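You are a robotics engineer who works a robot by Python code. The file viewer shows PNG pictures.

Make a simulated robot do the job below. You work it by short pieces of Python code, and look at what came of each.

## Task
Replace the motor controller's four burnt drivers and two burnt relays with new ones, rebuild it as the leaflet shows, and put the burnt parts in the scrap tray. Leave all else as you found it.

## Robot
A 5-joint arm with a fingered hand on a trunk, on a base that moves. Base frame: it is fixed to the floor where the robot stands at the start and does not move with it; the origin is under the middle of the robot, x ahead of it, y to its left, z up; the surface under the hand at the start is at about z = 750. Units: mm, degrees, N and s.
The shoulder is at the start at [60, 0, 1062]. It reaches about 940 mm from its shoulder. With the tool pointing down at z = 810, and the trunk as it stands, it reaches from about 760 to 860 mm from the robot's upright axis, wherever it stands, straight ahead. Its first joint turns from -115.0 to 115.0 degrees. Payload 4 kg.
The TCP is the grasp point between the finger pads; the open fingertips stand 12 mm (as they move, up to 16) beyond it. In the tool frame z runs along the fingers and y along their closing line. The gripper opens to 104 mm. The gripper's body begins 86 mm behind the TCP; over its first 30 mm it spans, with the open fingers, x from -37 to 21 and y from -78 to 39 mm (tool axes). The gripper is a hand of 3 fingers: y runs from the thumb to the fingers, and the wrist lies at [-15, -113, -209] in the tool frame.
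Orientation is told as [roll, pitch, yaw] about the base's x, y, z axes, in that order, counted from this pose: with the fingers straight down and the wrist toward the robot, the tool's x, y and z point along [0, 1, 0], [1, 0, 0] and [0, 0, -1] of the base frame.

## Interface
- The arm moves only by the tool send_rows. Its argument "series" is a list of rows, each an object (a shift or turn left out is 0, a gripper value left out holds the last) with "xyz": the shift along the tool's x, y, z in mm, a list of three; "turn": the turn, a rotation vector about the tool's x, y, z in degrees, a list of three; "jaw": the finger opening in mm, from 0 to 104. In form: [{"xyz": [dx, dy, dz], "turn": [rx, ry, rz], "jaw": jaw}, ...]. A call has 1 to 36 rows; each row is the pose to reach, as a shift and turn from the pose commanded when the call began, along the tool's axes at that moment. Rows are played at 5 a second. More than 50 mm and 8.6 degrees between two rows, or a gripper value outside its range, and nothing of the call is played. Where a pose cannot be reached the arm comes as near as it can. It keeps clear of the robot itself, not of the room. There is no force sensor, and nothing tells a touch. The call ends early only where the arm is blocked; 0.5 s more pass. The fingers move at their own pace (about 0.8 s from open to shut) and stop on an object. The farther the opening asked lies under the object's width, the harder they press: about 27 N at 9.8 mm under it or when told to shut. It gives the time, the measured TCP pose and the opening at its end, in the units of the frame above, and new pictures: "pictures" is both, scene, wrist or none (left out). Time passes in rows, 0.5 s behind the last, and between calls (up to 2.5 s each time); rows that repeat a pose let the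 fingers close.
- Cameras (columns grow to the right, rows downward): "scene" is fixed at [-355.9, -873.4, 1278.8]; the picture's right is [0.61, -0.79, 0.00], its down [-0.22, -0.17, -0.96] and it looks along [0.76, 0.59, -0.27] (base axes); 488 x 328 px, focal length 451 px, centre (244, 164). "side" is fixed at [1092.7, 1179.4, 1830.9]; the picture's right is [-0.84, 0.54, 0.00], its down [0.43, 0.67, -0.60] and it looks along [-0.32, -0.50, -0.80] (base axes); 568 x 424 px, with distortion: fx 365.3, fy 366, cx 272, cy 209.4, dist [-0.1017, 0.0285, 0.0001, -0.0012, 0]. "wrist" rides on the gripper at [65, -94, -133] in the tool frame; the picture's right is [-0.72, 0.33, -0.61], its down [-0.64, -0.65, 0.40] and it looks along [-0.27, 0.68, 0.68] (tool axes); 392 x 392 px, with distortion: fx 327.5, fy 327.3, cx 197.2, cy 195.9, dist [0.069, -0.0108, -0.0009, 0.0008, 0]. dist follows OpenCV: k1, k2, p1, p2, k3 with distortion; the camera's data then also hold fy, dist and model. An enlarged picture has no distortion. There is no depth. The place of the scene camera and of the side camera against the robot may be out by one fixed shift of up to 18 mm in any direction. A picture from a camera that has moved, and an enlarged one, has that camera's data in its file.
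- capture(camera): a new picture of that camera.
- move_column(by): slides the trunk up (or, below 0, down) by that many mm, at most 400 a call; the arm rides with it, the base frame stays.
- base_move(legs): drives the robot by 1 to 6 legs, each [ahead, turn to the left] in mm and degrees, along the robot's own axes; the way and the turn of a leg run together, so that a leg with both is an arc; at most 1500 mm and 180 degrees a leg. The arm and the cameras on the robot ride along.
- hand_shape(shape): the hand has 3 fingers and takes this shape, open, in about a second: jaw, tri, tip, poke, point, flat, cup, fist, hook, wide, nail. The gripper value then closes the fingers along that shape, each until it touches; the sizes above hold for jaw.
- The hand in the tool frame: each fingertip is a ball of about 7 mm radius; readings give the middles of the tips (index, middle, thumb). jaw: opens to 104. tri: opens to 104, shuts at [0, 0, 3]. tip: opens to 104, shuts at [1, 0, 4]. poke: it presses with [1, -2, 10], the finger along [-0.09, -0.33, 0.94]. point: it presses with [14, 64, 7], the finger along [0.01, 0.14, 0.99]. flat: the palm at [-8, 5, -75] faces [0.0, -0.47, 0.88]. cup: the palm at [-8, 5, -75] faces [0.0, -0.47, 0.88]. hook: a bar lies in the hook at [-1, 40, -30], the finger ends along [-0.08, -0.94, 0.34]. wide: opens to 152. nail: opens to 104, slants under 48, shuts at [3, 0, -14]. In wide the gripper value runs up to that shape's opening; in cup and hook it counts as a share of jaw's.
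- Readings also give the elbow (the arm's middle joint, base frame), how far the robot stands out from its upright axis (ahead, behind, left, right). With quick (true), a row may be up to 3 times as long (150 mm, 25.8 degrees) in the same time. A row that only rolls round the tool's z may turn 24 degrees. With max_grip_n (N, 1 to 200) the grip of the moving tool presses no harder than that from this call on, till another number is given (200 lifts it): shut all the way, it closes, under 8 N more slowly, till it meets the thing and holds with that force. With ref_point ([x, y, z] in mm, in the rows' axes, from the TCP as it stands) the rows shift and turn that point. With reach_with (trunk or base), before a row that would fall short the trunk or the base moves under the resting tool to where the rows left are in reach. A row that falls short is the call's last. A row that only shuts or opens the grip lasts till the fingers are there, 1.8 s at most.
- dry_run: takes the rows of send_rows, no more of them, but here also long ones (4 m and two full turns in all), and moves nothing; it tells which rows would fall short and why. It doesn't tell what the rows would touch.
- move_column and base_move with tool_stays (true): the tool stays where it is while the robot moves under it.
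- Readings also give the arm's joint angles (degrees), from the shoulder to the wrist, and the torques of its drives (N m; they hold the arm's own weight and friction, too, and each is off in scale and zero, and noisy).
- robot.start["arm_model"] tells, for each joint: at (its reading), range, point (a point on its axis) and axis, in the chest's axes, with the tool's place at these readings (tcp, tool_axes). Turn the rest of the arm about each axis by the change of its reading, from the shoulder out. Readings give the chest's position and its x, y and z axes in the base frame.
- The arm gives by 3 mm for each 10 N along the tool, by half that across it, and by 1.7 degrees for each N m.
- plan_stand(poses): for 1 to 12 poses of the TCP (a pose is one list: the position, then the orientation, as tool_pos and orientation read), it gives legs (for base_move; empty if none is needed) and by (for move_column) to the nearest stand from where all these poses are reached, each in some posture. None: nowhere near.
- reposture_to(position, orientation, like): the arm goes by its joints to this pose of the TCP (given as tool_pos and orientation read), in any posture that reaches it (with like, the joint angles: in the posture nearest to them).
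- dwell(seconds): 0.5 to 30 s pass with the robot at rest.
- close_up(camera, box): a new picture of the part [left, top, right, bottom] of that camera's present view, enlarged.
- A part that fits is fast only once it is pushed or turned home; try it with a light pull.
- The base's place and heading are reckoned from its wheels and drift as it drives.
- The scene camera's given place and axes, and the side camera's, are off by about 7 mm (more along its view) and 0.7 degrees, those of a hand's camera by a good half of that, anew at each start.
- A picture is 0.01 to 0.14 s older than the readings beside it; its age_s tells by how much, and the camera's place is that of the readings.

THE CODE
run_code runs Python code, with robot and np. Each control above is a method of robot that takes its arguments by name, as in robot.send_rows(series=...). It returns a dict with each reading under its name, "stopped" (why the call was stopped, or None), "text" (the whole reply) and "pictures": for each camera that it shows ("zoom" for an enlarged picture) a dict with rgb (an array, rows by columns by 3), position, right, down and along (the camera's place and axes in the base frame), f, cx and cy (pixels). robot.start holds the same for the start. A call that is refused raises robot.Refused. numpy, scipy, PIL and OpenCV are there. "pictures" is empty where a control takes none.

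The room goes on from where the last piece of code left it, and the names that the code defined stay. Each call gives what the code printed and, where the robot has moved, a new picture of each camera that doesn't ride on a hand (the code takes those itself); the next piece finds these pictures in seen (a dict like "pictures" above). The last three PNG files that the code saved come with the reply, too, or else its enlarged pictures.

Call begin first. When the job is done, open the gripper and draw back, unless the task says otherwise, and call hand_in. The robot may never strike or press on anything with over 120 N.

Request:
begin()

```text
The code runs in /workdir/runs/start0.
time: 0.0
tool_pos: [584.7, -338.0, 954.2]
orientation: [0.1, -0.1, -34.2]
gripper_width: 103.7
shape: jaw
fingertips: [[5.9, 57.3, 3.0], [-10.5, 58.5, 3.9], [-0.3, -59.6, 2.3]]
joint angles: [34.2, 29.5, 0.0, 96.1, 0.0, 17.4, 0.2]
joint torques: [0.65, -16.39, -0.39, -6.61, 0.04, -0.53, -0.27]
elbow: [225.6, -112.4, 1337.6]
trunk travel left (down, up): [-575.0, 415.0]
robot x, y, heading: [-1.7, -2.5, 0.1]
stands out: [647.0, 286.0, 326.0, 397.0]
chest position: [-0.4, 0.1, 1061.4]
chest axes: [[1.0, 0.0, 0.0], [0.0, 1.0, 0.0], [0.0, 0.0, 1.0]]
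at 0 s; pictures: scene, side
```

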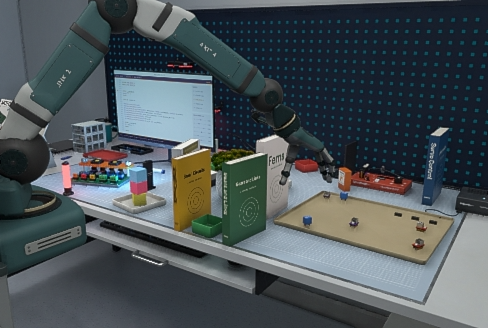

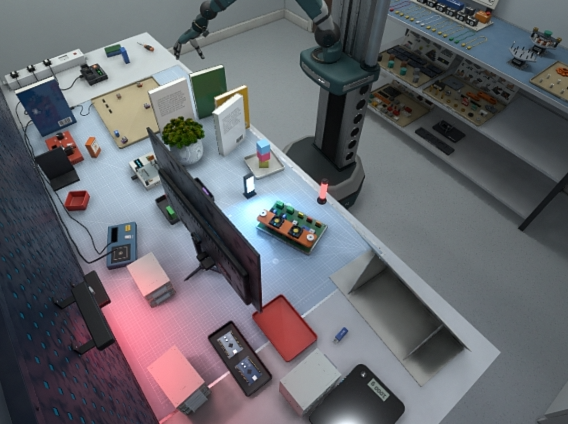

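```python
from PIL import Image
import json
def save(p,name,scale=1):
    im=Image.fromarray(np.asarray(p['rgb']).astype('uint8'))
    if scale!=1: im=im.resize((int(im.width*scale),int(im.height*scale)),Image.LANCZOS)
    im.save(name)
print({k:v for k,v in robot.start.items() if k not in('pictures','text')})
r=robot.close_up(camera='scene',box=[30,110,200,230]); save(r['pictures']['zoom'],'a.png'); print(r['text']); print(r['pictures']['zoom']['rgb'].shape)
r=robot.close_up(camera='scene',box=[260,140,470,290]); save(r['pictures']['zoom'],'b.png')
r=robot.close_up(camera='side',box=[220,150,360,270]); save(r['pictures']['zoom'],'c.png')
```

```text
{'stopped': None, 'time': 0.0, 'tool_pos': [584.7, -338.0, 954.2], 'orientation': [0.1, -0.1, -34.2], 'gripper_width': 103.7, 'shape': 'jaw', 'fingertips': [[5.9, 57.3, 3.0], [-10.5, 58.5, 3.9], [-0.3, -59.6, 2.3]], 'joint angles': [34.2, 29.5, 0.0, 96.1, 0.0, 17.4, 0.2], 'joint torques': [0.65, -16.39, -0.39, -6.61, 0.04, -0.53, -0.27], 'elbow': [225.6, -112.4, 1337.6], 'trunk travel left (down, up)': [-575.0, 415.0], 'robot x, y, heading': [-1.7, -2.5, 0.1], 'stands out': [647.0, 286.0, 326.0, 397.0], 'chest position': [-0.4, 0.1, 1061.4], 'chest axes': [[1.0, 0.0, 0.0], [0.0, 1.0, 0.0], [0.0, 0.0, 1.0]], 'arm_model': {'at': [34.16, 29.51, 0.0, 96.09, 0.0, 17.39, 0.18], 'range': [[-112.0, 112.0], [-18.0, 155.0], [0.0, 0.0], [2.0, 147.0], [0.0, 0.0], [-115.0, 115.0], [-172.0, 172.0]], 'point': [[60.0, 0.0, -99.9], [60.0, 0.0, 0.1], [101.5, -28.2, 88.7], [225.2, -112.1, 277.0], [319.5, -176.2, 241.3], [481.8, -286.3, 100.9], [516.7, -309.9, 45.0]], 'axis': [[0.0, 0.0, -1.0], [0.5616, 0.8274, 0.0], [0.0, 0.0, 0.0], [0.5616, 0.8274, 0.0], [0.0, 0.0, 0.0], [0.5616, 0.8274, 0.0], [0.498, -0.338, -0.7986]], 'slides': [False, False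, False, False, False, False, False], 'tcp': [584.3, -337.4, -108.3], 'tool_axes': [[0.5636, 0.826, 0.0019], [0.8261, -0.5636, 0.0001], [0.0011, 0.0015, -1.0]]}}
2.73 times; it has an f, cx and cy of its own
(328, 488, 3)
at 0 s; pictures: a.png, b.png, c.png
```

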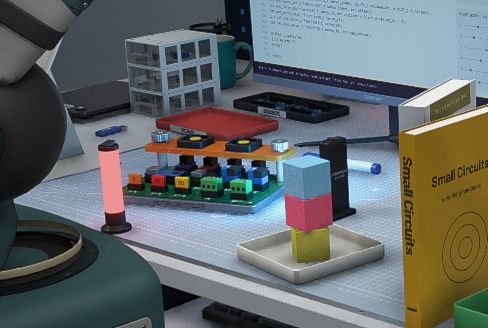

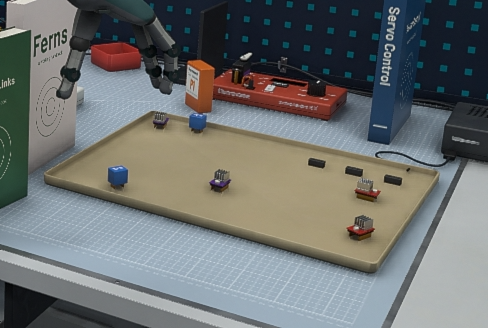

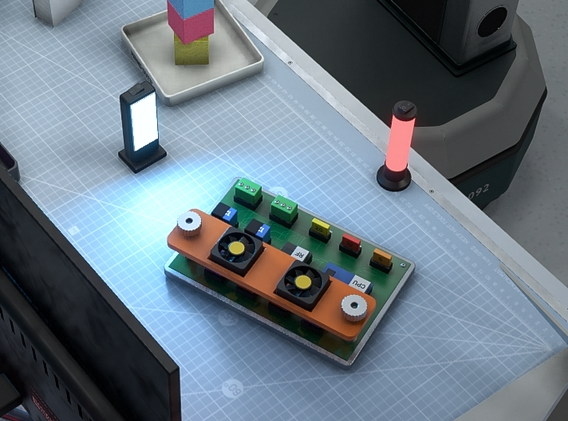

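```python
r=robot.close_up(camera='scene',box=[0,70,120,190]); save(r['pictures']['zoom'],'a.png',2)
r=robot.close_up(camera='side',box=[190,230,490,424]); save(r['pictures']['zoom'],'b.png',2)
r=robot.close_up(camera='side',box=[20,50,280,250]); save(r['pictures']['zoom'],'c.png',2)
```

```text
at 0 s; pictures: a.png, b.png, c.png
```

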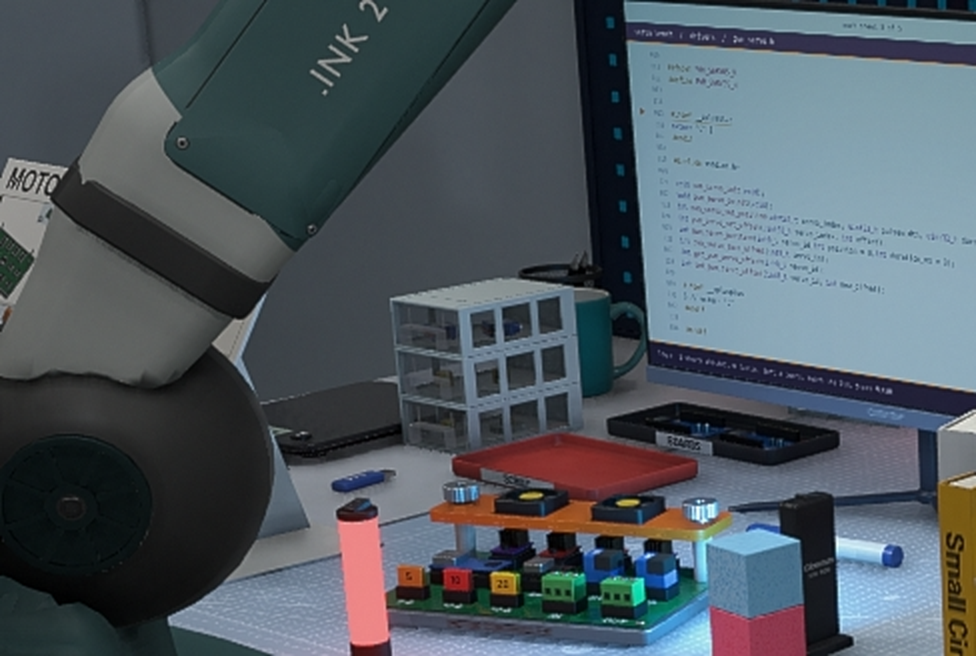

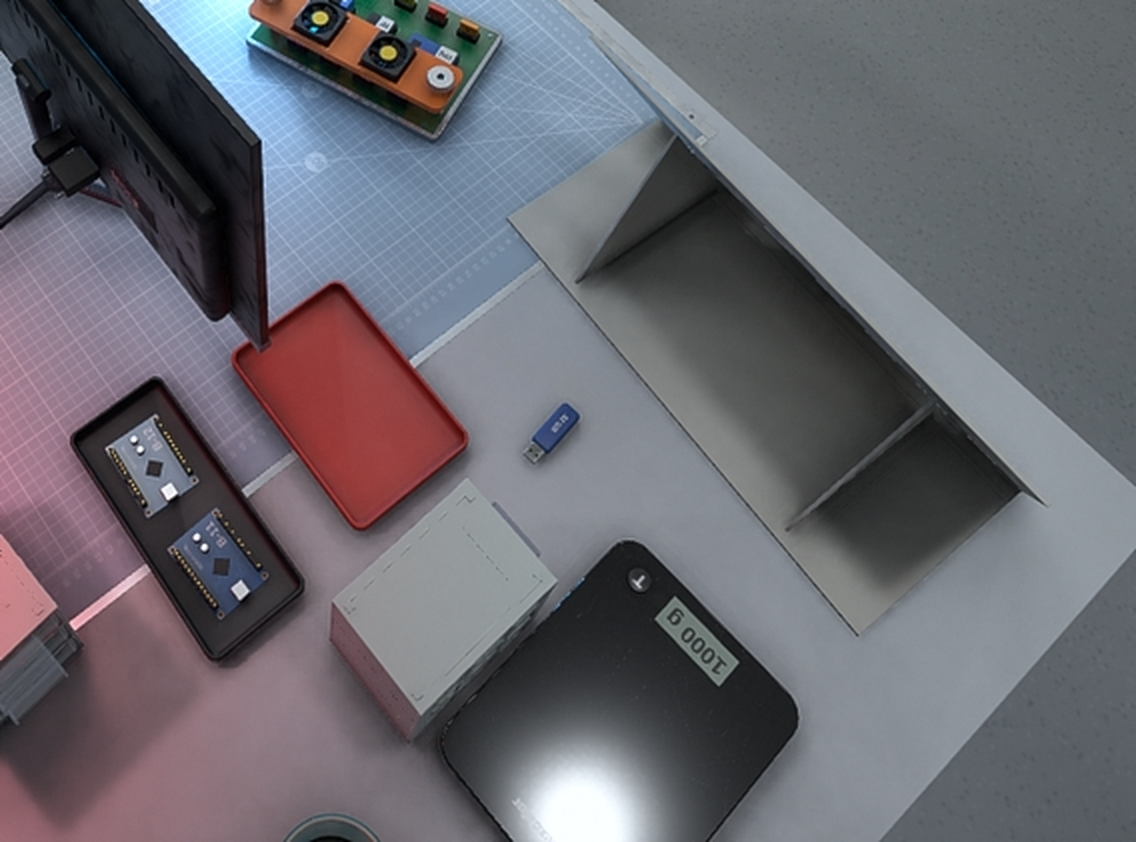

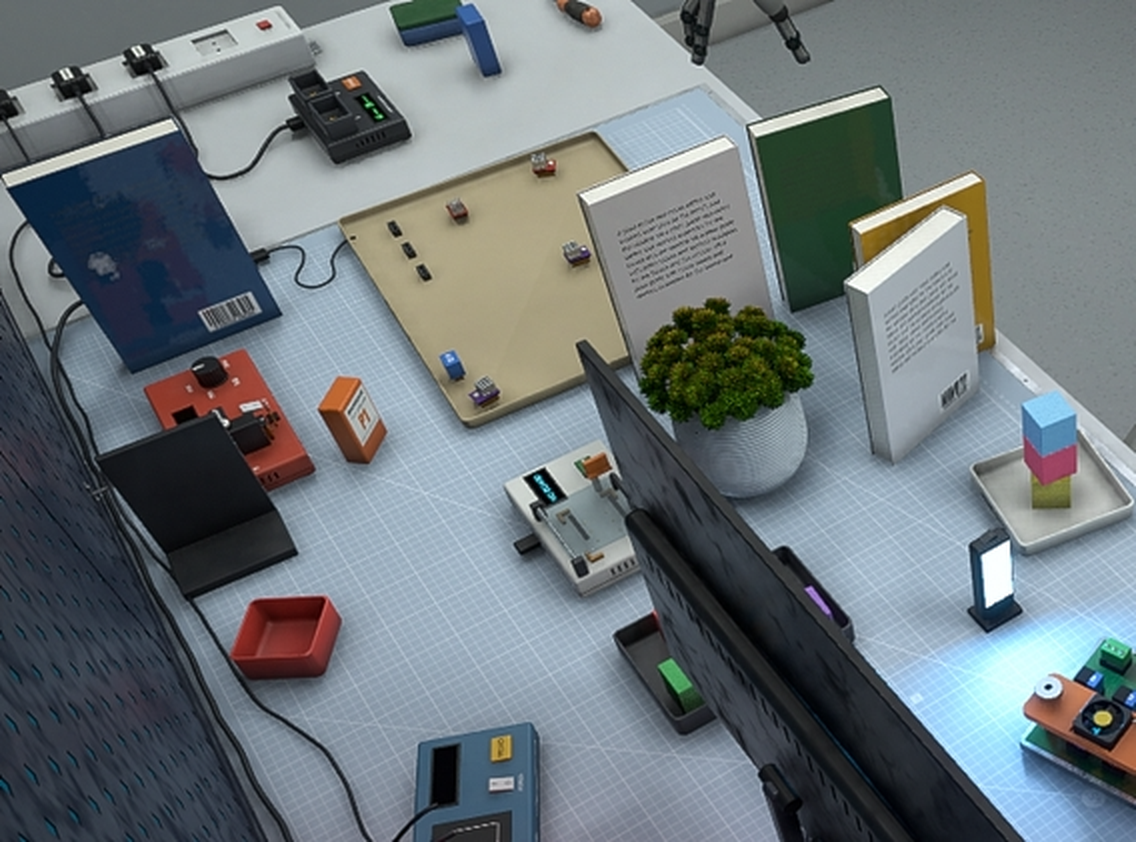

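```python
import cv2
from scipy.spatial.transform import Rotation as Rot
np.set_printoptions(precision=1,suppress=True,linewidth=160)
S0=robot.start['pictures']
for k,p in S0.items(): print(k,{a:b for a,b in p.items() if a!='rgb'})
def camR(p): return np.array([p['right'],p['down'],p['along']],float).T
def ray(p,u,v):
    fx=p['f']; fy=p.get('fy',fx) or fx
    d=p.get('dist')
    if d is not None and np.any(np.array(d)!=0):
        K=np.array([[fx,0,p['cx']],[0,fy,p['cy']],[0,0,1.]])
        x,y=cv2.undistortPoints(np.array([[[u,v]]],float),K,np.array(d,float))[0,0]
    else: x,y=(u-p['cx'])/fx,(v-p['cy'])/fy
    w=camR(p)@np.array([x,y,1.]); return np.array(p['position'],float),w/np.linalg.norm(w)
def onz(p,u,v,z):
    o,w=ray(p,u,v); return o+w*(z-o[2])/w[2]
def tri(obs):
    A=np.zeros((3,3));b=np.zeros(3);rs=[]
    for p,u,v in obs:
        o,w=ray(p,u,v);M=np.eye(3)-np.outer(w,w);A+=M;b+=M@o;rs.append((o,M))
    X=np.linalg.solve(A,b); return X,np.array([np.linalg.norm(M@(X-o)) for o,M in rs])
def proj(p,X):
    X=np.atleast_2d(np.array(X,float));c=(X-np.array(p['position']))@camR(p)
    x=c[:,0]/c[:,2];y=c[:,1]/c[:,2]
    d=p.get('dist')
    if d is not None:
        k1,k2,p1,p2,k3=d;r2=x*x+y*y;g=1+k1*r2+k2*r2**2+k3*r2**3
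        x,y=x*g+2*p1*x*y+p2*(r2+2*x*x),y*g+p1*(r2+2*y*y)+2*p2*x*y
    return np.stack([p['f']*x+p['cx'],(p.get('fy') or p['f'])*y+p['cy']],1)
sd=S0['side'];sc=S0['scene']
for n,(u,v) in dict(board_c1=(279,196),c2=(327,228),c3=(311,253),c4=(256,226),scrap=(286,328),stand1=(331,279),stand2=(425,387),stand3=(468,348),stand4=(367,250),lamp=(322,201),light=(250,195),blocks=(264,165),tray1=(92,100),tray2=(153,78),tray3=(120,148),edge1=(500,352),edge2=(178,60),plant=(187,158),mon1=(262,310)).items():
    print(n,onz(sd,u,v,750))
for n,(u,v) in dict(t1=(274,221),t2=(421,266),t3=(453,221),t4=(322,192),e1=(488,328),e2=(100,218)).items(): print(n,onz(sc,u,v,750))
r=robot.capture(camera='wrist'); print({a:b for a,b in r['pictures']['wrist'].items() if a!='rgb'}); save(r['pictures']['wrist'],'a.png',2)
```

```text
scene {'position': array([-355.9, -873.4, 1278.8]), 'right': array([ 0.6, -0.8,  0. ]), 'down': array([-0.2, -0.2, -1. ]), 'along': array([ 0.8,  0.6, -0.3]), 'f': 450.6, 'cx': 244.0, 'cy': 164.0, 'age_s': 0.039}
wrist {'position': array([ 543. , -230.4, 1086. ]), 'right': array([-0.1, -0.8,  0.6]), 'down': array([-0.9, -0.2, -0.4]), 'along': array([ 0.4, -0.6, -0.7]), 'f': 327.5, 'cx': 197.2, 'cy': 195.9, 'fy': 327.3, 'dist': array([ 0.1, -0. , -0. ,  0. ,  0. ]), 'model': 'radial', 'age_s': 0.028}
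side {'position': array([1092.7, 1179.4, 1830.9]), 'right': array([-0.8,  0.5,  0. ]), 'down': array([ 0.4,  0.7, -0.6]), 'along': array([-0.3, -0.5, -0.8]), 'f': 365.3, 'cx': 272.0, 'cy': 209.4, 'fy': 366.0, 'dist': array([-0.1,  0. ,  0. , -0. ,  0. ]), 'model': 'radial', 'age_s': 0.025}
board_c1 [598.7 458.9 750. ]
c2 [534.8 673.8 750. ]
c3 [643.6 725.4 750. ]
c4 [743.6 529.4 750. ]
scrap [859.6 894.2 750. ]
stand1 [646.3 839.5 750. ]
stand2 [ 629.3 1250.1  750. ]
stand3 [ 441.5 1247.   750. ]
stand4 [474.3 821.2 750. ]
lamp [475.4 566.5 750. ]
light [689.  395.1 750. ]
blocks [561.  290.6 750. ]
tray1 [1040.9 -554.   750. ]
tray2 [ 715.8 -556.6  750. ]
tray3 [1029.3 -135.2  750. ]
edge1 [ 368.8 1312.1  750. ]
edge2 [ 536.6 -644.1  750. ]
plant [809.   82.3 750. ]
mon1 [890.3 807.1 750. ]
t1 [ 686.6 -182.7  750. ]
t2 [ 673.9 -615.3  750. ]
t3 [1012.6 -605.6  750. ]
t4 [1007.2 -171.2  750. ]
e1 [ 506.6 -789.8  750. ]
e2 [383.6 248.1 750. ]
{'position': array([ 543. , -230.4, 1086. ]), 'right': array([-0.1, -0.8,  0.6]), 'down': array([-0.9, -0.2, -0.4]), 'along': array([ 0.4, -0.6, -0.7]), 'f': 327.5, 'cx': 197.2, 'cy': 195.9, 'fy': 327.3, 'dist': array([ 0.1, -0. , -0. ,  0. ,  0. ]), 'model': 'radial', 'age_s': 0.028}
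at 0 s; pictures: a.png
```

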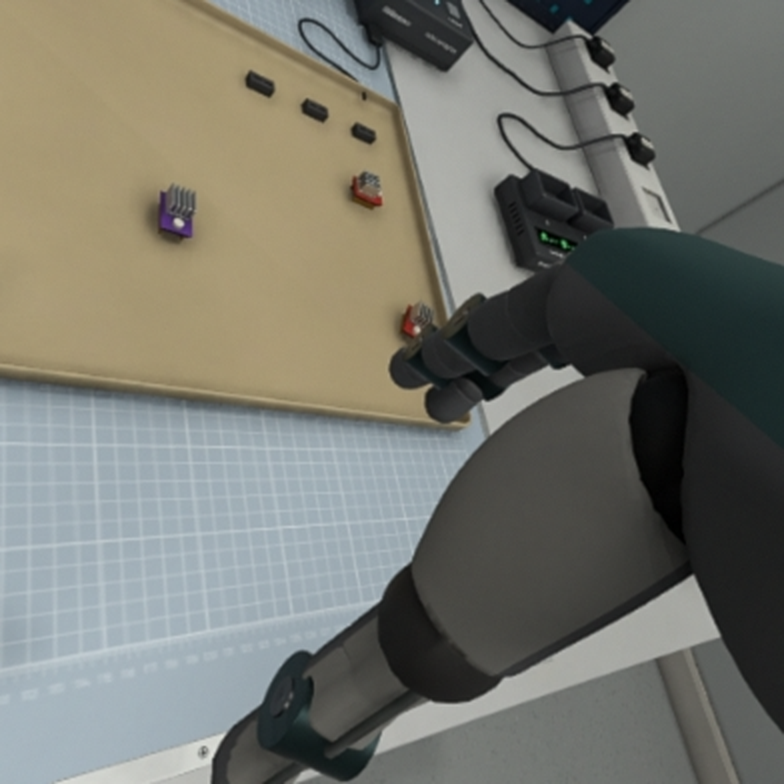

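```python
from scipy.optimize import least_squares
AM=robot.start['arm_model']
Q0=np.array(AM['at']);JP=np.array(AM['point']);JA=np.array(AM['axis']);JI=[0,1,3,5,6]
R0=np.array([[0,1,0],[1,0,0],[0,0,-1.]]).T
def o2R(o): return Rot.from_euler('xyz',o,degrees=True).as_matrix()@R0
def R2o(R): return Rot.from_matrix(R@R0.T).as_euler('xyz',degrees=True)
def orth(R):
    u,s,v=np.linalg.svd(R);return u@v
TA=orth(np.array(AM['tool_axes']).T)
def fk_chest(q):
    p=np.array(AM['tcp'],float);R=TA.copy()
    for i in JI[::-1]:
        a=JA[i]/np.linalg.norm(JA[i]);M=Rot.from_rotvec(a*np.radians(q[i]-Q0[i])).as_matrix()
        p=JP[i]+M@(p-JP[i]);R=M@R
    return p,R
ST={}
def upd(r):
    for k,v in r.items():
        if k not in('pictures',): ST[k]=v
    return r
upd(robot.start)
def chest(): return np.array(ST['chest position'],float),orth(np.array(ST['chest axes'],float).T)
def fk(q,ch=None):
    c,C=ch or chest();p,R=fk_chest(q);return c+C@p,C@R
def cur(): return np.array(ST['tool_pos'],float),o2R(ST['orientation'])
def show():
    print('t',ST['time'],'pos',ST['tool_pos'],'ori',ST['orientation'],'w',ST['gripper_width'],'q',ST['joint angles'],'base',ST['robot x, y, heading'],'chest',ST['chest position'],'stop',ST['stopped'])
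print(fk(ST['joint angles']),cur())
np.set_printoptions(precision=3)
p,R=cur();w=r['pictures']['wrist']
print(R.T@(w['position']-p),R.T@camR(w))
print('roll axis in tool',TA.T@JA[6], TA.T@(JP[6]-AM['tcp']),TA.T@(JP[5]-AM['tcp']))
for uv in [(520,230),(370,110),(440,165)]: print(onz(sd,*uv,0))
for uv in [(568,160),(385,25)]: print(onz(sd,*uv,750))
# books top
print(tri([(sc,266,154),(sd,224,66)]),tri([(sc,211,150),(sd,246,86)]))
print(robot.plan_stand(poses=[[630,590,800,0,0,20]]))
print(robot.plan_stand(poses=[[630,590,800,0,0,0]]))
print(robot.dry_run(series=[{'xyz':[0,0,144]}])['text'])
```

```text
(array([ 583.6, -337.6,  953.1]), array([[ 0.6,  0.8,  0. ],
       [ 0.8, -0.6,  0. ],
       [ 0. , -0. , -1. ]])) (array([ 584.7, -338. ,  954.2]), array([[ 0.6,  0.8,  0. ],
       [ 0.8, -0.6,  0. ],
       [ 0. ,  0. , -1. ]]))
[  65.785  -94.739 -131.851] [[-0.72  -0.64  -0.269]
 [ 0.326 -0.654  0.683]
 [-0.613  0.404  0.679]]
roll axis in tool [-0.     0.602  0.799] [ -15.095  -71.327 -153.334] [ -15.165 -113.453 -209.238]
[-874.385 1003.776    0.   ]
[-846.135 -386.66    -0.   ]
[-860.07   337.508    0.   ]
[-595.735  976.616  750.   ]
[-725.232 -335.348  750.   ]
(array([ 513.771, -209.359,  963.515]), array([59.404, 59.404])) (array([514.408, -19.61 , 955.028]), array([57.194, 57.194]))
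{'stopped': None, 'text': 'legs: [[0.0, -90.0], [-375.0, 0.0], [0.0, 90.0]]\nby: 0.0', 'legs': [[0.0, -90.0], [-375.0, 0.0], [0.0, 90.0]], 'by': 0.0, 'pictures': {}}
{'stopped': None, 'text': 'legs: None\nby: None', 'legs': None, 'by': None, 'pictures': {}}
every row is in reach
fingertips at the last pose, as now bent (base frame): [[636.0, -365.0, 807.0], [627.0, -380.0, 806.0], [536.0, -304.0, 808.0]]
at 0 s; pictures: scene, side
```

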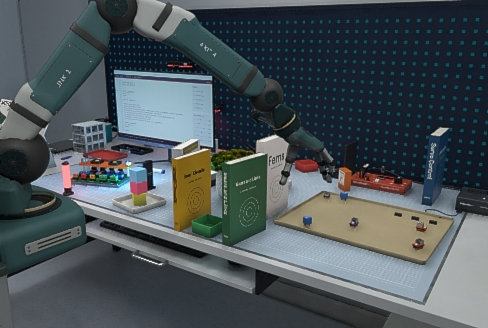

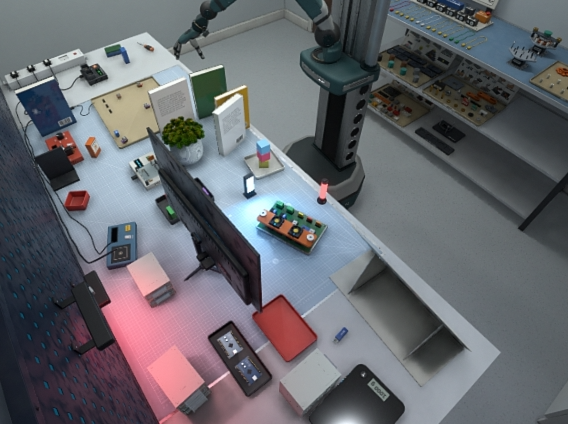

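```python
def tips():
    p,R=cur();return p+np.array(ST['fingertips'])@R.T
def zoom(cam,X,half):
    p=S0[cam] if cam!='wrist' else robot.capture(camera='wrist')['pictures']['wrist']
    u,v=proj(p,X)[0];H,W=p['rgb'].shape[:2];hw=half*W/H
    u=min(max(u,hw),W-hw);v=min(max(v,half),H-half)
    return robot.close_up(camera=cam,box=[float(u-hw),float(v-half),float(u+hw),float(v+half)])['pictures']['zoom']
def mark(p,Xs,name,scale=2,col=(255,0,0),r=3):
    im=cv2.resize(np.asarray(p['rgb']).astype('uint8'),None,fx=scale,fy=scale,interpolation=cv2.INTER_CUBIC)
    if Xs is not None and len(Xs):
      for u,v in proj(p,Xs):
        cv2.circle(im,(int(round((u+.5)*scale-.5)),int(round((v+.5)*scale-.5))),r,col,1,cv2.LINE_AA)
    Image.fromarray(im).save(name);return im
T=tips();print(T)
z=zoom('scene',T.mean(0),40);mark(z,T,'a.png')
z=zoom('side',T.mean(0),40);mark(z,T,'b.png')
print({a:b for a,b in z.items() if a!='rgb'})
mark(w,T,'c.png')
```

```text
[[ 635.415 -365.326  951.31 ]
 [ 627.192 -379.564  950.384]
 [ 535.243 -304.747  951.795]]
{'position': array([1092.7, 1179.4, 1830.9]), 'right': array([-0.842,  0.54 ,  0.   ]), 'down': array([ 0.432,  0.674, -0.6  ]), 'along': array([-0.324, -0.505, -0.8  ]), 'f': 1767.4, 'cx': 732.9, 'cy': 989.4, 'age_s': 0.025}
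at 0 s; pictures: a.png, b.png, c.png
```

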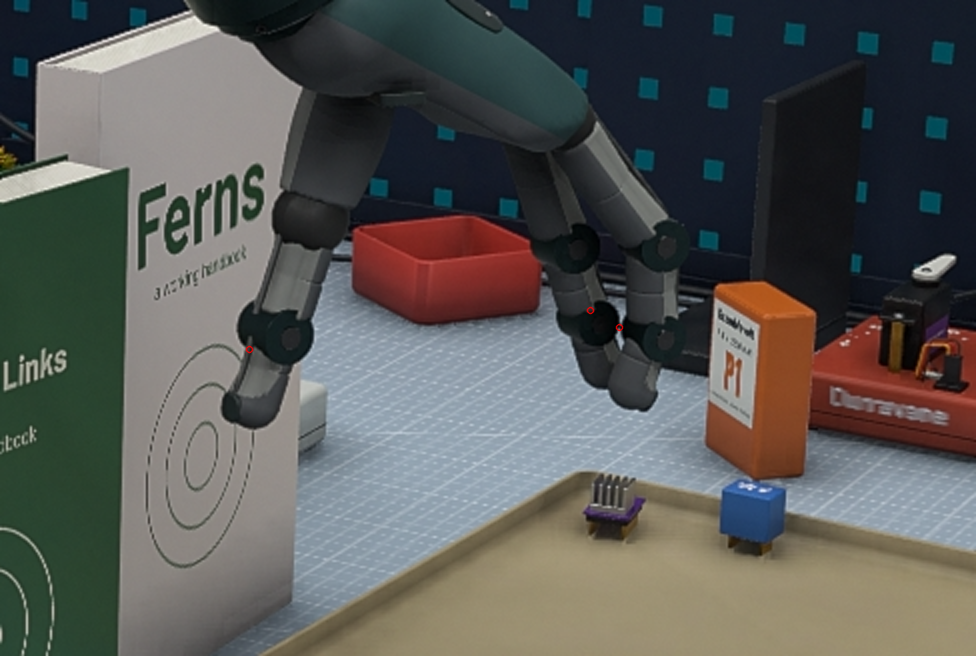

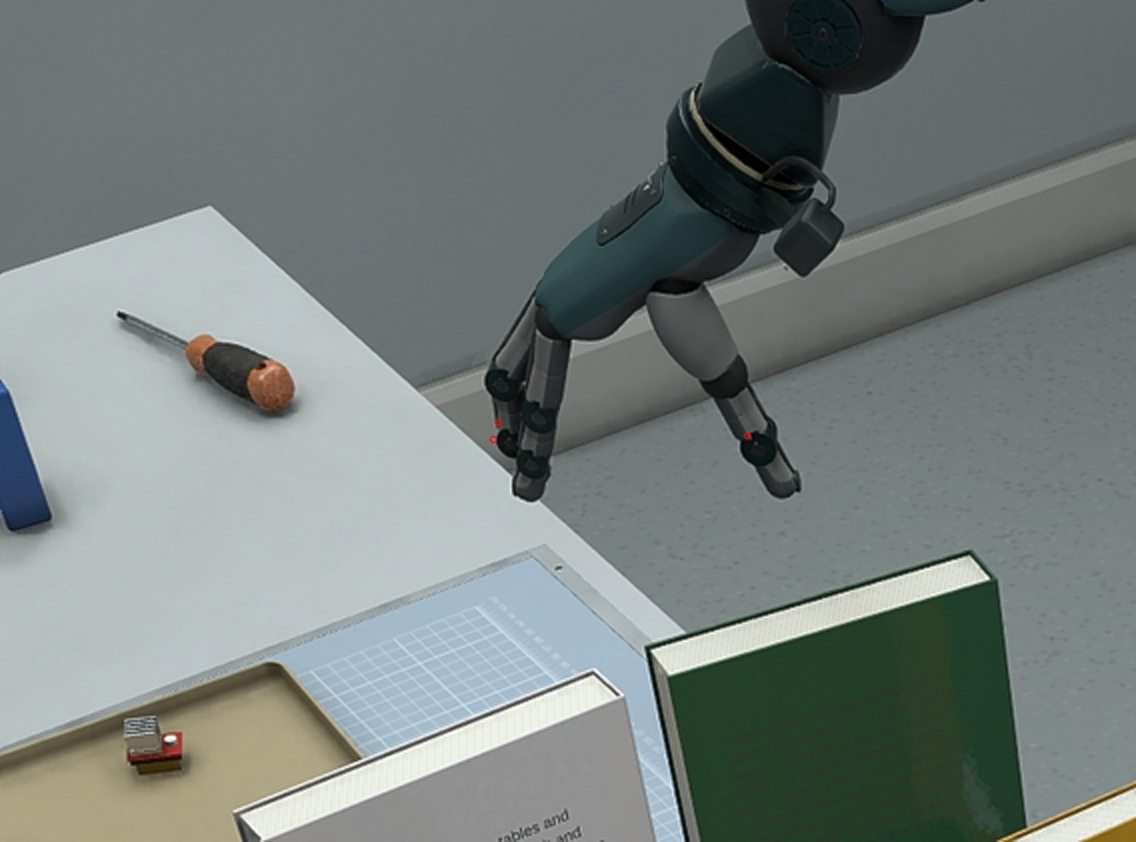

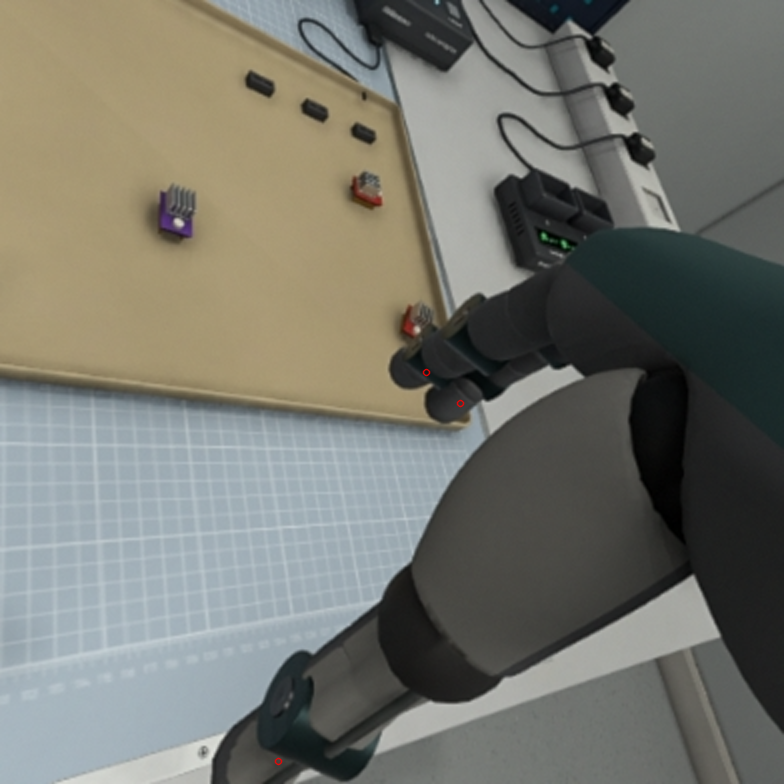

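```python
np.set_printoptions(precision=1)
def rel(p0,R0_,p,R): return {'xyz':[float(x) for x in R0_.T@(p-p0)],'turn':[float(x) for x in np.degrees(Rot.from_matrix(R0_.T@R).as_rotvec())]}
def send(rows,**k):
    r=upd(robot.send_rows(series=rows,**k))
    if r['stopped']: print('STOPPED',r['stopped'],'|',r['text'][:400])
    return r
def play(poses,jaw=None,**k):
    # poses in base frame, relative to measured pose
    p0,Rr=cur()
    for i in range(0,len(poses),36):
        rows=[rel(p0,Rr,p,R) for p,R in poses[i:i+36]]
        if jaw is not None:
            for x in rows:x['jaw']=jaw
        r=send(rows,**k)
        if r['stopped']: return r
        p0,Rr=poses[min(i+35,len(poses)-1)]
    return r
def goq(q,step=40,astep=7,**k):
    q=np.array(q,float);qa=np.array(ST['joint angles'],float)
    P=[fk(qa+(q-qa)*t) for t in np.linspace(0,1,41)]
    d=max(np.linalg.norm(P[i+1][0]-P[i][0]) for i in range(40))*40
    a=max(np.degrees(Rot.from_matrix(P[i][1].T@P[i+1][1]).magnitude()) for i in range(40))*40
    n=int(max(1,np.ceil(max(d/step,a/astep))))
    return play([fk(qa+(q-qa)*t) for t in np.linspace(0,1,n+1)[1:]],**k)
LOG=[]
def wr(name=None,scale=2,tag=''):
    r=robot.capture(camera='wrist');p=r['pictures']['wrist'];p['tool']=cur();p['st']=dict(ST);p['tag']=tag;LOG.append(p)
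    if name: save(p,name,scale)
    return p
upd(robot.move_column(by=250));show()
q=np.array(ST['joint angles']);q[0]=0;goq(q);show();wr('a.png')
q[0]=-45;goq(q);show();wr('b.png')
q[0]=-70;goq(q);show();wr('c.png')
```

```text
t 3.6 pos [584.8, -338.7, 1203.1] ori [0.1, -0.1, -34.2] w 103.7 q [34.2, 29.7, 0.0, 96.1, 0.0, 17.3, 0.2] base [-1.7, -2.5, 0.1] chest [0.3, 0.2, 1311.5] stop None
t 6.2 pos [685.0, 16.5, 1203.3] ori [0.0, 0.0, -0.2] w 103.7 q [-0.1, 30.0, 0.0, 95.6, 0.0, 17.5, 0.2] base [-1.7, -2.5, 0.1] chest [0.2, -0.1, 1311.4] stop None
t 9.8 pos [488.2, 451.8, 1203.9] ori [0.3, 0.3, 44.7] w 103.7 q [-45.1, 29.5, 0.0, 96.3, 0.0, 17.5, 0.5] base [-1.7, -2.5, 0.1] chest [0.5, 0.3, 1311.4] stop None
t 12.3 pos [263.2, 590.9, 1198.0] ori [0.0, -0.1, 69.7] w 103.7 q [-69.7, 30.1, 0.0, 96.2, 0.0, 16.5, 0.0] base [-1.7, -2.5, 0.1] chest [0.2, 0.5, 1311.4] stop None
at 12 s; pictures: scene, side, a.png, b.png, c.png
```

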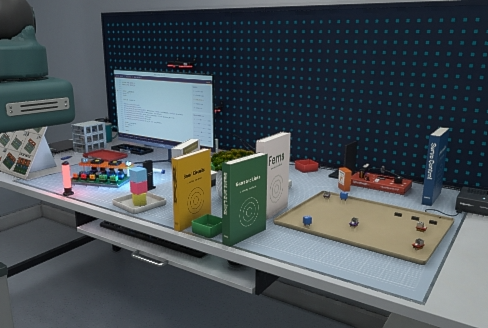

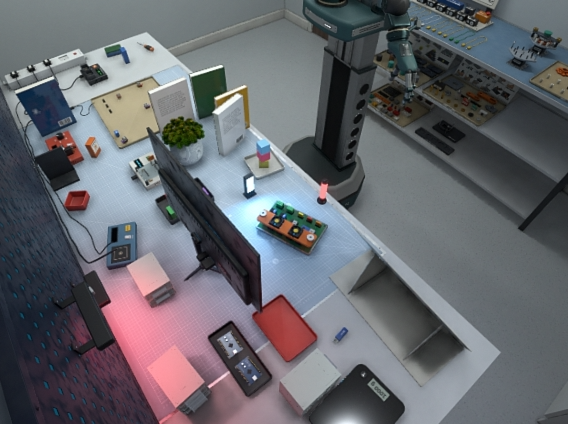

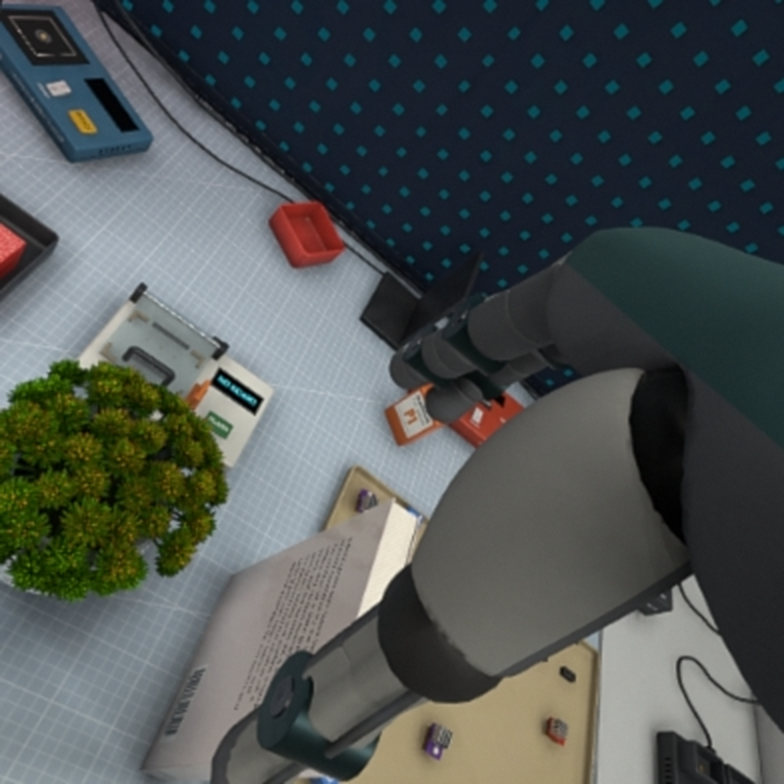

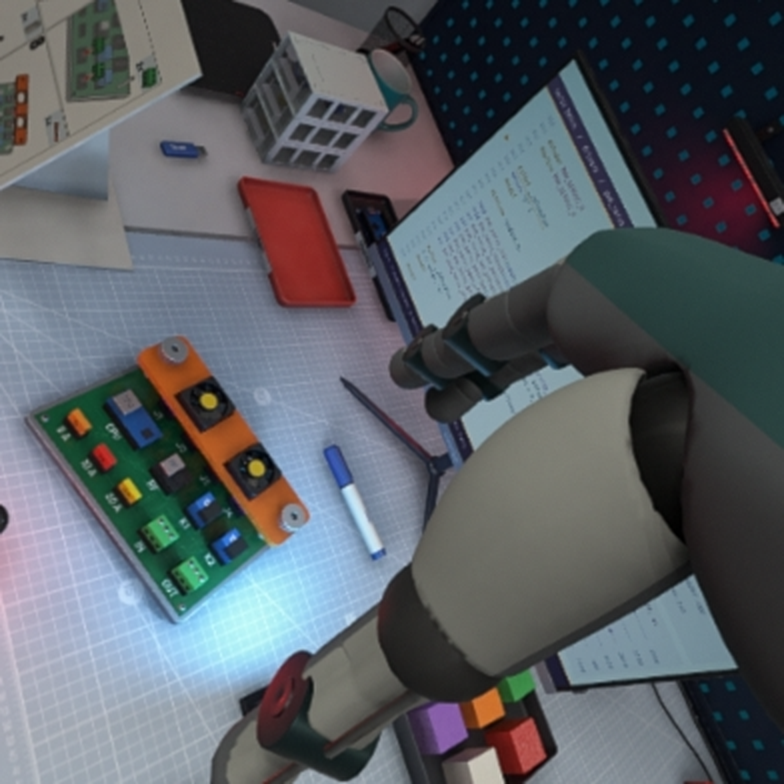

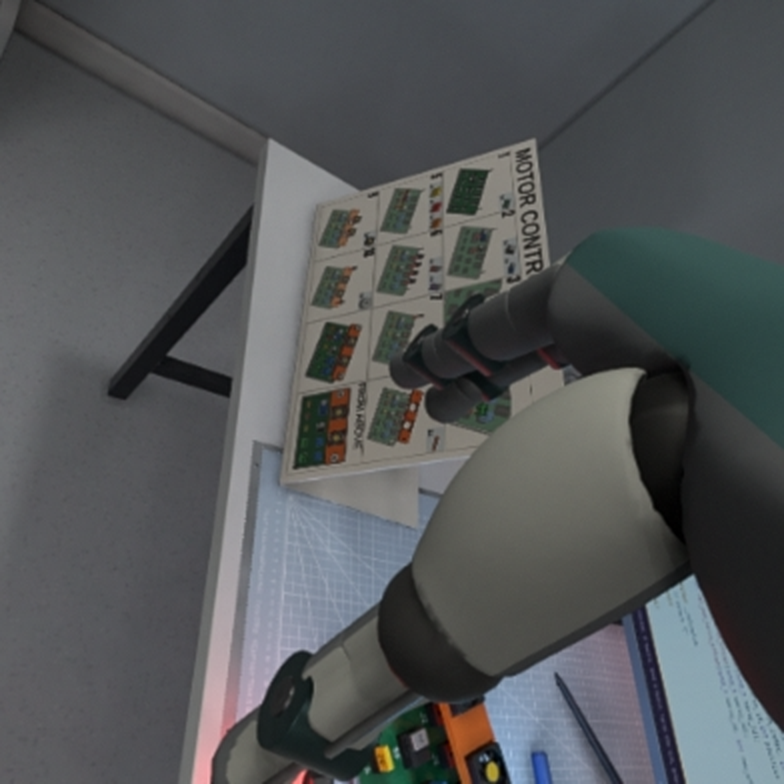

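```python
CP=np.array([65.785,-94.739,-131.851]);CR=orth(np.array([[-0.72,-0.64,-0.269],[0.326,-0.654,0.683],[-0.613,0.404,0.679]]))
W0=LOG[0]
def camat(p,R):
    c={k:W0[k] for k in('f','fy','cx','cy','dist')};M=R@CR
    c.update(position=p+R@CP,right=M[:,0],down=M[:,1],along=M[:,2]);return c
LO=np.array([-111,-17,3,-114,-170.]);HI=np.array([111,154,146,114,170.])
def q7(x): 
    q=np.zeros(7);q[JI]=x[:5];return q
def look(X,cpos,uv=(120,110),q0=None,wq=0.05,ch=None):
    x0=np.array(q0 if q0 is not None else ST['joint angles'],float)[JI]
    d=np.array([(uv[0]-197)/327.5,(uv[1]-196)/327.5,1]);d/=np.linalg.norm(d)
    def f(x):
        p,R=fk(q7(x),ch);c=p+R@CP;v=np.array(X)-c;v/=np.linalg.norm(v)
        return np.r_[3000*((R@CR).T@v-d),c-np.array(cpos),wq*(x-x0)]
    s=least_squares(f,np.clip(x0,LO+.1,HI-.1),bounds=(LO,HI));q=q7(s.x);p,R=fk(q,ch)
    print('q',q,'tcp',p,'cam',p+R@CP,'uv',proj(camat(p,R),X));return q
c=LOG[-1]
print(onz(c,141,241,760),onz(c,158,103,760),onz(c,134,69,750))
for r7 in (0,60,-60,120,-120): look([520,1040,890],[50,750,1100],q0=[-80,50,0,50,0,0,r7])
```

```text
[447.4 814.5 760. ] [ 431.6 1222.8  760. ] [ 349.3 1304.2  750. ]
q [-68.3  76.2   0.   69.3   0.  -24.4  78.9] tcp [312.2 735.5 970.9] cam [ 264.8  640.9 1110.5] uv [[121.9 107.5]]
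q [-68.3  76.2   0.   69.3   0.  -24.4  79. ] tcp [312.2 735.5 970.9] cam [ 264.8  640.9 1110.5] uv [[121.9 107.5]]
q [-68.3  76.2   0.   69.3   0.  -24.4  78.9] tcp [312.2 735.5 970.9] cam [ 264.8  640.9 1110.5] uv [[121.9 107.5]]
q [-68.3  76.2   0.   69.3   0.  -24.4  79. ] tcp [312.1 735.6 970.9] cam [ 264.8  640.9 1110.5] uv [[121.9 107.5]]
q [ -71.5   81.7    0.    51.7    0.   -27.9 -170. ] tcp [ 353.   809.3 1075. ] cam [ 362.9  636.8 1104. ] uv [[116.1 106.9]]
at 12 s; pictures: none, as the robot has not moved
```

```python
print([onz(LOG[-1],u/2,v/2,750) for u,v in[(265,145),(235,400),(195,770)]])
print([onz(LOG[0],u/2,v/2,750) for u,v in[(400,740),(715,638)]])
q=np.array([45,25,0,105,0,13,0.]);goq(q);show();print(ST['stands out'])
upd(robot.base_move(legs=[[0,90],[900,0]]));show();print(ST['stands out'])
for r7 in (0,60,-60): look([520,1040,890],[230,1000,1130],q0=[70,10,0,110,0,0,r7])
```

```text
[array([ 347.5, 1287.7,  750. ]), array([382.7, 892. , 750. ]), array([419.5, 558.2, 750. ])]
[array([ 818.2, -321.7,  750. ]), array([1243.7, -844.8,  750. ])]
t 19.3 pos [488.1, -402.9, 1195.9] ori [-0.1, -0.2, -44.8] w 103.7 q [44.8, 25.1, 0.0, 104.9, 0.0, 12.8, -0.1] base [-1.7, -2.5, 0.1] chest [0.7, 0.4, 1311.4] stop None
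[545.0, 286.0, 326.0, 471.0]
t 27.9 pos [416.7, 1390.6, 1195.2] ori [0.0, 0.1, 45.1] w 103.7 q [44.9, 25.2, 0.0, 104.6, 0.0, 13.3, -0.1] base [12.2, 906.7, 89.7] chest [10.6, 905.1, 1312.2] stop None
[543.0, 286.0, 326.0, 472.0]
q [ 92.6  30.8   0.  146.    0.  -37.9 -40.1] tcp [ 399.8  935.3 1031. ] cam [ 266.   994.4 1127.4] uv [[119.7 109.2]]
q [ 92.6  30.8   0.  146.    0.  -37.9 -40. ] tcp [ 399.7  935.3 1030.9] cam [ 266.   994.5 1127.4] uv [[119.7 109.2]]
q [ 92.5  30.8   0.  146.    0.  -37.9 -40.2] tcp [ 399.8  935.3 1031.1] cam [ 265.9  994.3 1127.4] uv [[119.7 109.2]]
at 28 s; pictures: scene, side
```

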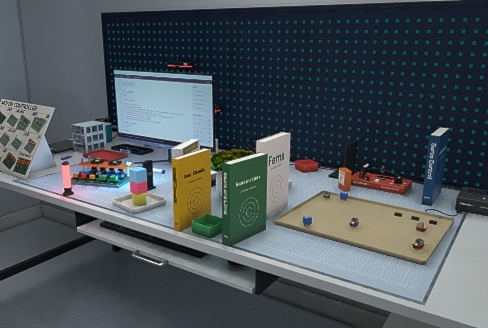

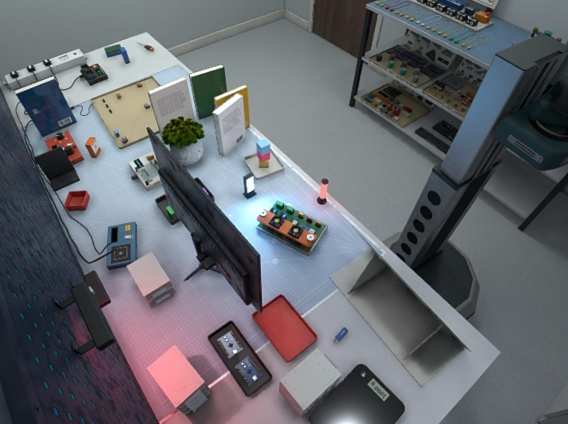

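```python
qq=look([480,1030,880],[240,1000,1170],uv=(130,120),q0=[90,20,0,140,0,-30,-40])
qq[3]=min(qq[3],144)
print(fk(qq)[0])
q=np.array(ST['joint angles']);q1=qq.copy();q1[0]=q[0]
P=[fk(q+(q1-q)*t)[0] for t in np.linspace(0,1,6)];print(np.array(P))
P=[fk(q1+(qq-q1)*t)[0] for t in np.linspace(0,1,6)];print(np.array(P))
goq(q1);goq(qq);show();wr('a.png')
```

```text
q [ 93.1  22.6   0.  146.    0.  -18.9 -39. ] tcp [ 368.1  934.4 1049.2] cam [ 256.2  994.2 1169.9] uv [[129.8 119.5]]
[ 387.6  933.2 1056.3]
[[ 416.7 1390.6 1196. ]
 [ 395.1 1362.2 1158.5]
 [ 371.  1331.  1125.3]
 [ 344.5 1297.3 1097. ]
 [ 316.  1261.6 1073.9]
 [ 286.  1224.6 1056.5]]
[[ 286.  1224.6 1056.5]
 [ 325.5 1174.9 1056.5]
 [ 356.2 1119.3 1056.4]
 [ 377.1 1059.3 1056.4]
 [ 387.6  996.7 1056.3]
 [ 387.6  933.2 1056.3]]
t 32.3 pos [387.4, 931.6, 1057.0] ori [-20.3, 10.2, 27.7] w 103.7 q [93.4, 22.4, 0.0, 144.2, 0.0, -18.9, -39.6] base [12.2, 906.6, 89.7] chest [10.3, 906.2, 1313.8] stop None
at 32 s; pictures: scene, side, a.png
```

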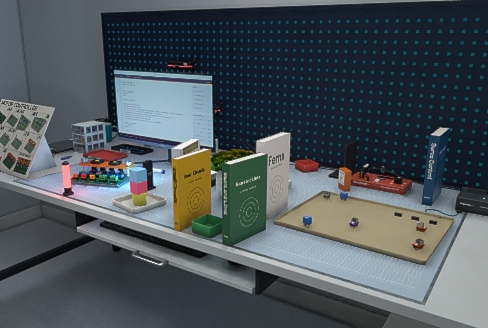

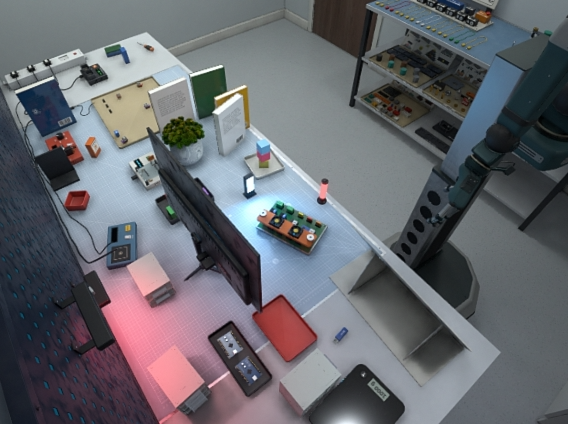

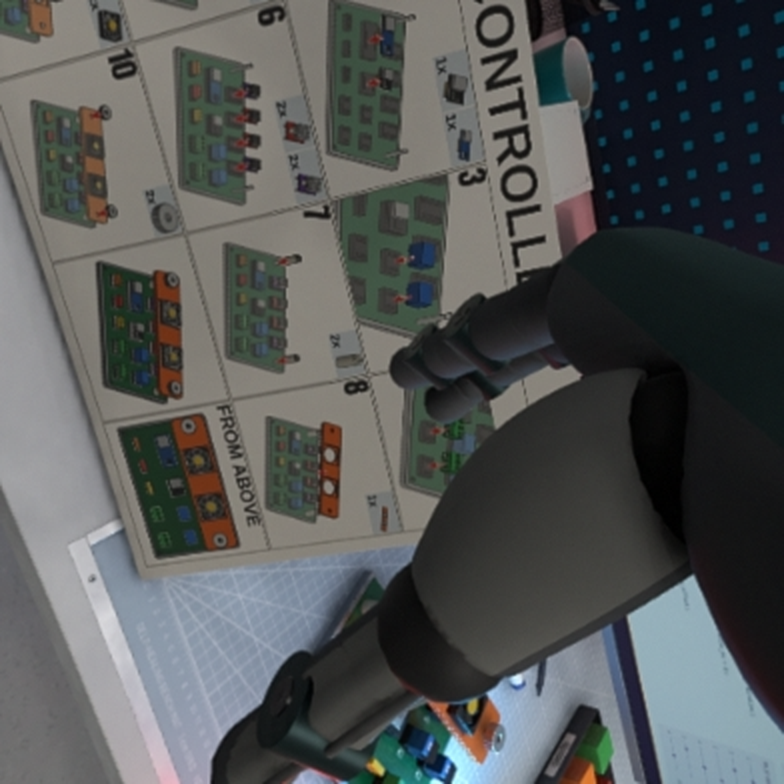

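```python
def wz(box,name=None,rot=0,scale=2):
    p=robot.close_up(camera='wrist',box=[float(b) for b in box])['pictures']['zoom'];p['tool']=cur();p['st']=dict(ST)
    if name:
        im=Image.fromarray(np.asarray(p['rgb']).astype('uint8'));im=im.resize((im.width*scale,im.height*scale),Image.LANCZOS)
        im.rotate(rot,resample=Image.BICUBIC).save(name)
    return p
wz([70,5,170,105],'a.png',90);wz([160,75,260,175],'b.png',90);wz([95,100,195,200],'c.png',90)
```

```text
at 32 s; pictures: a.png, b.png, c.png
```

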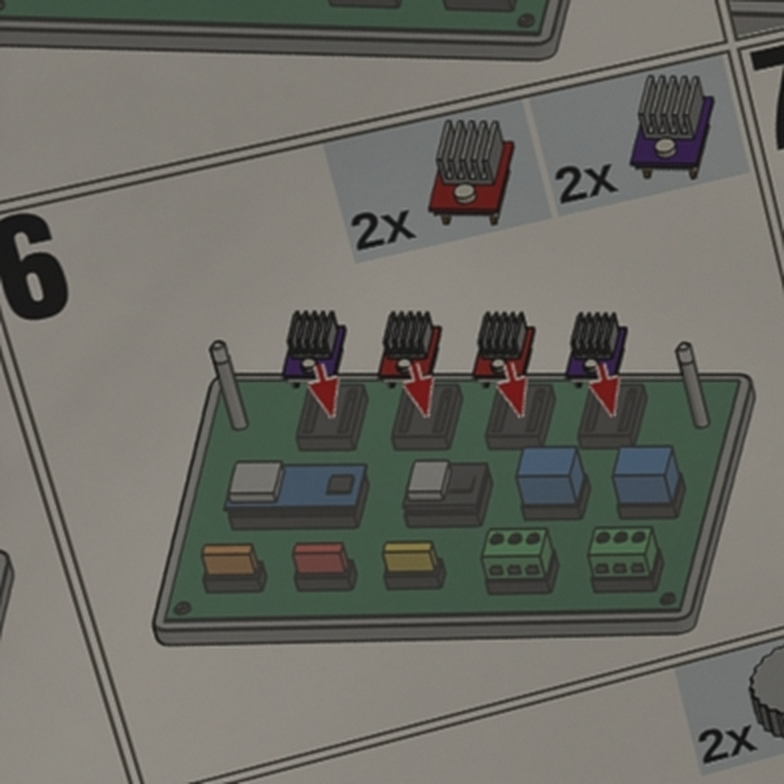

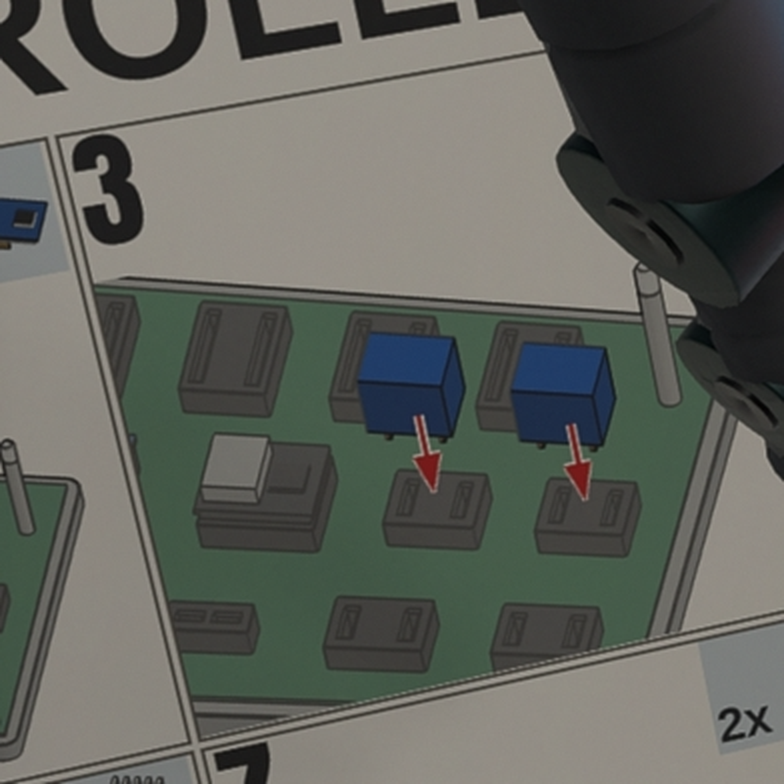

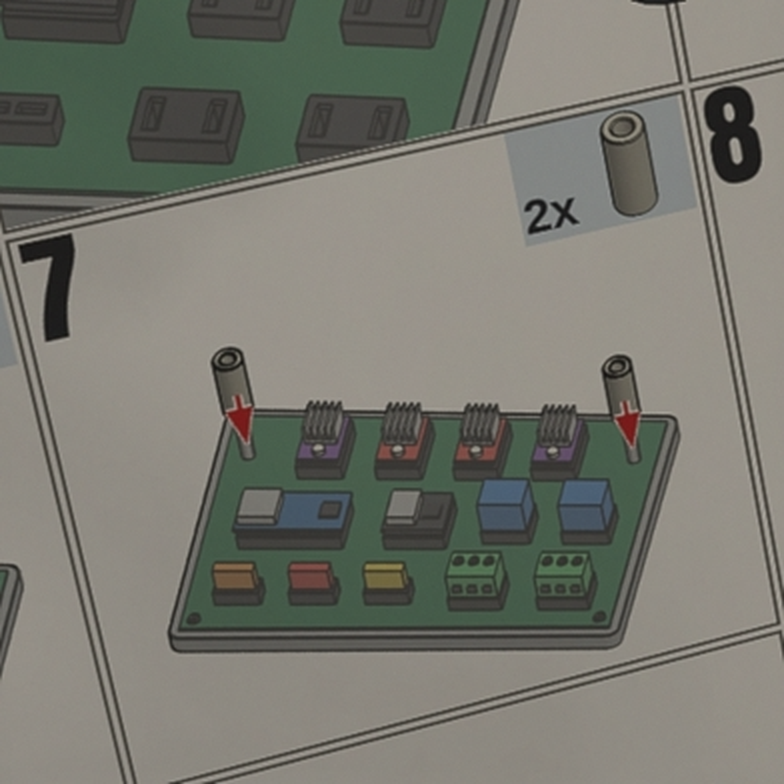

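```python
wz([0,20,100,120],'a.png',90);wz([25,115,120,210],'b.png',90);wz([45,195,140,290],'c.png',90)
```

```text
at 32 s; pictures: a.png, b.png, c.png
```

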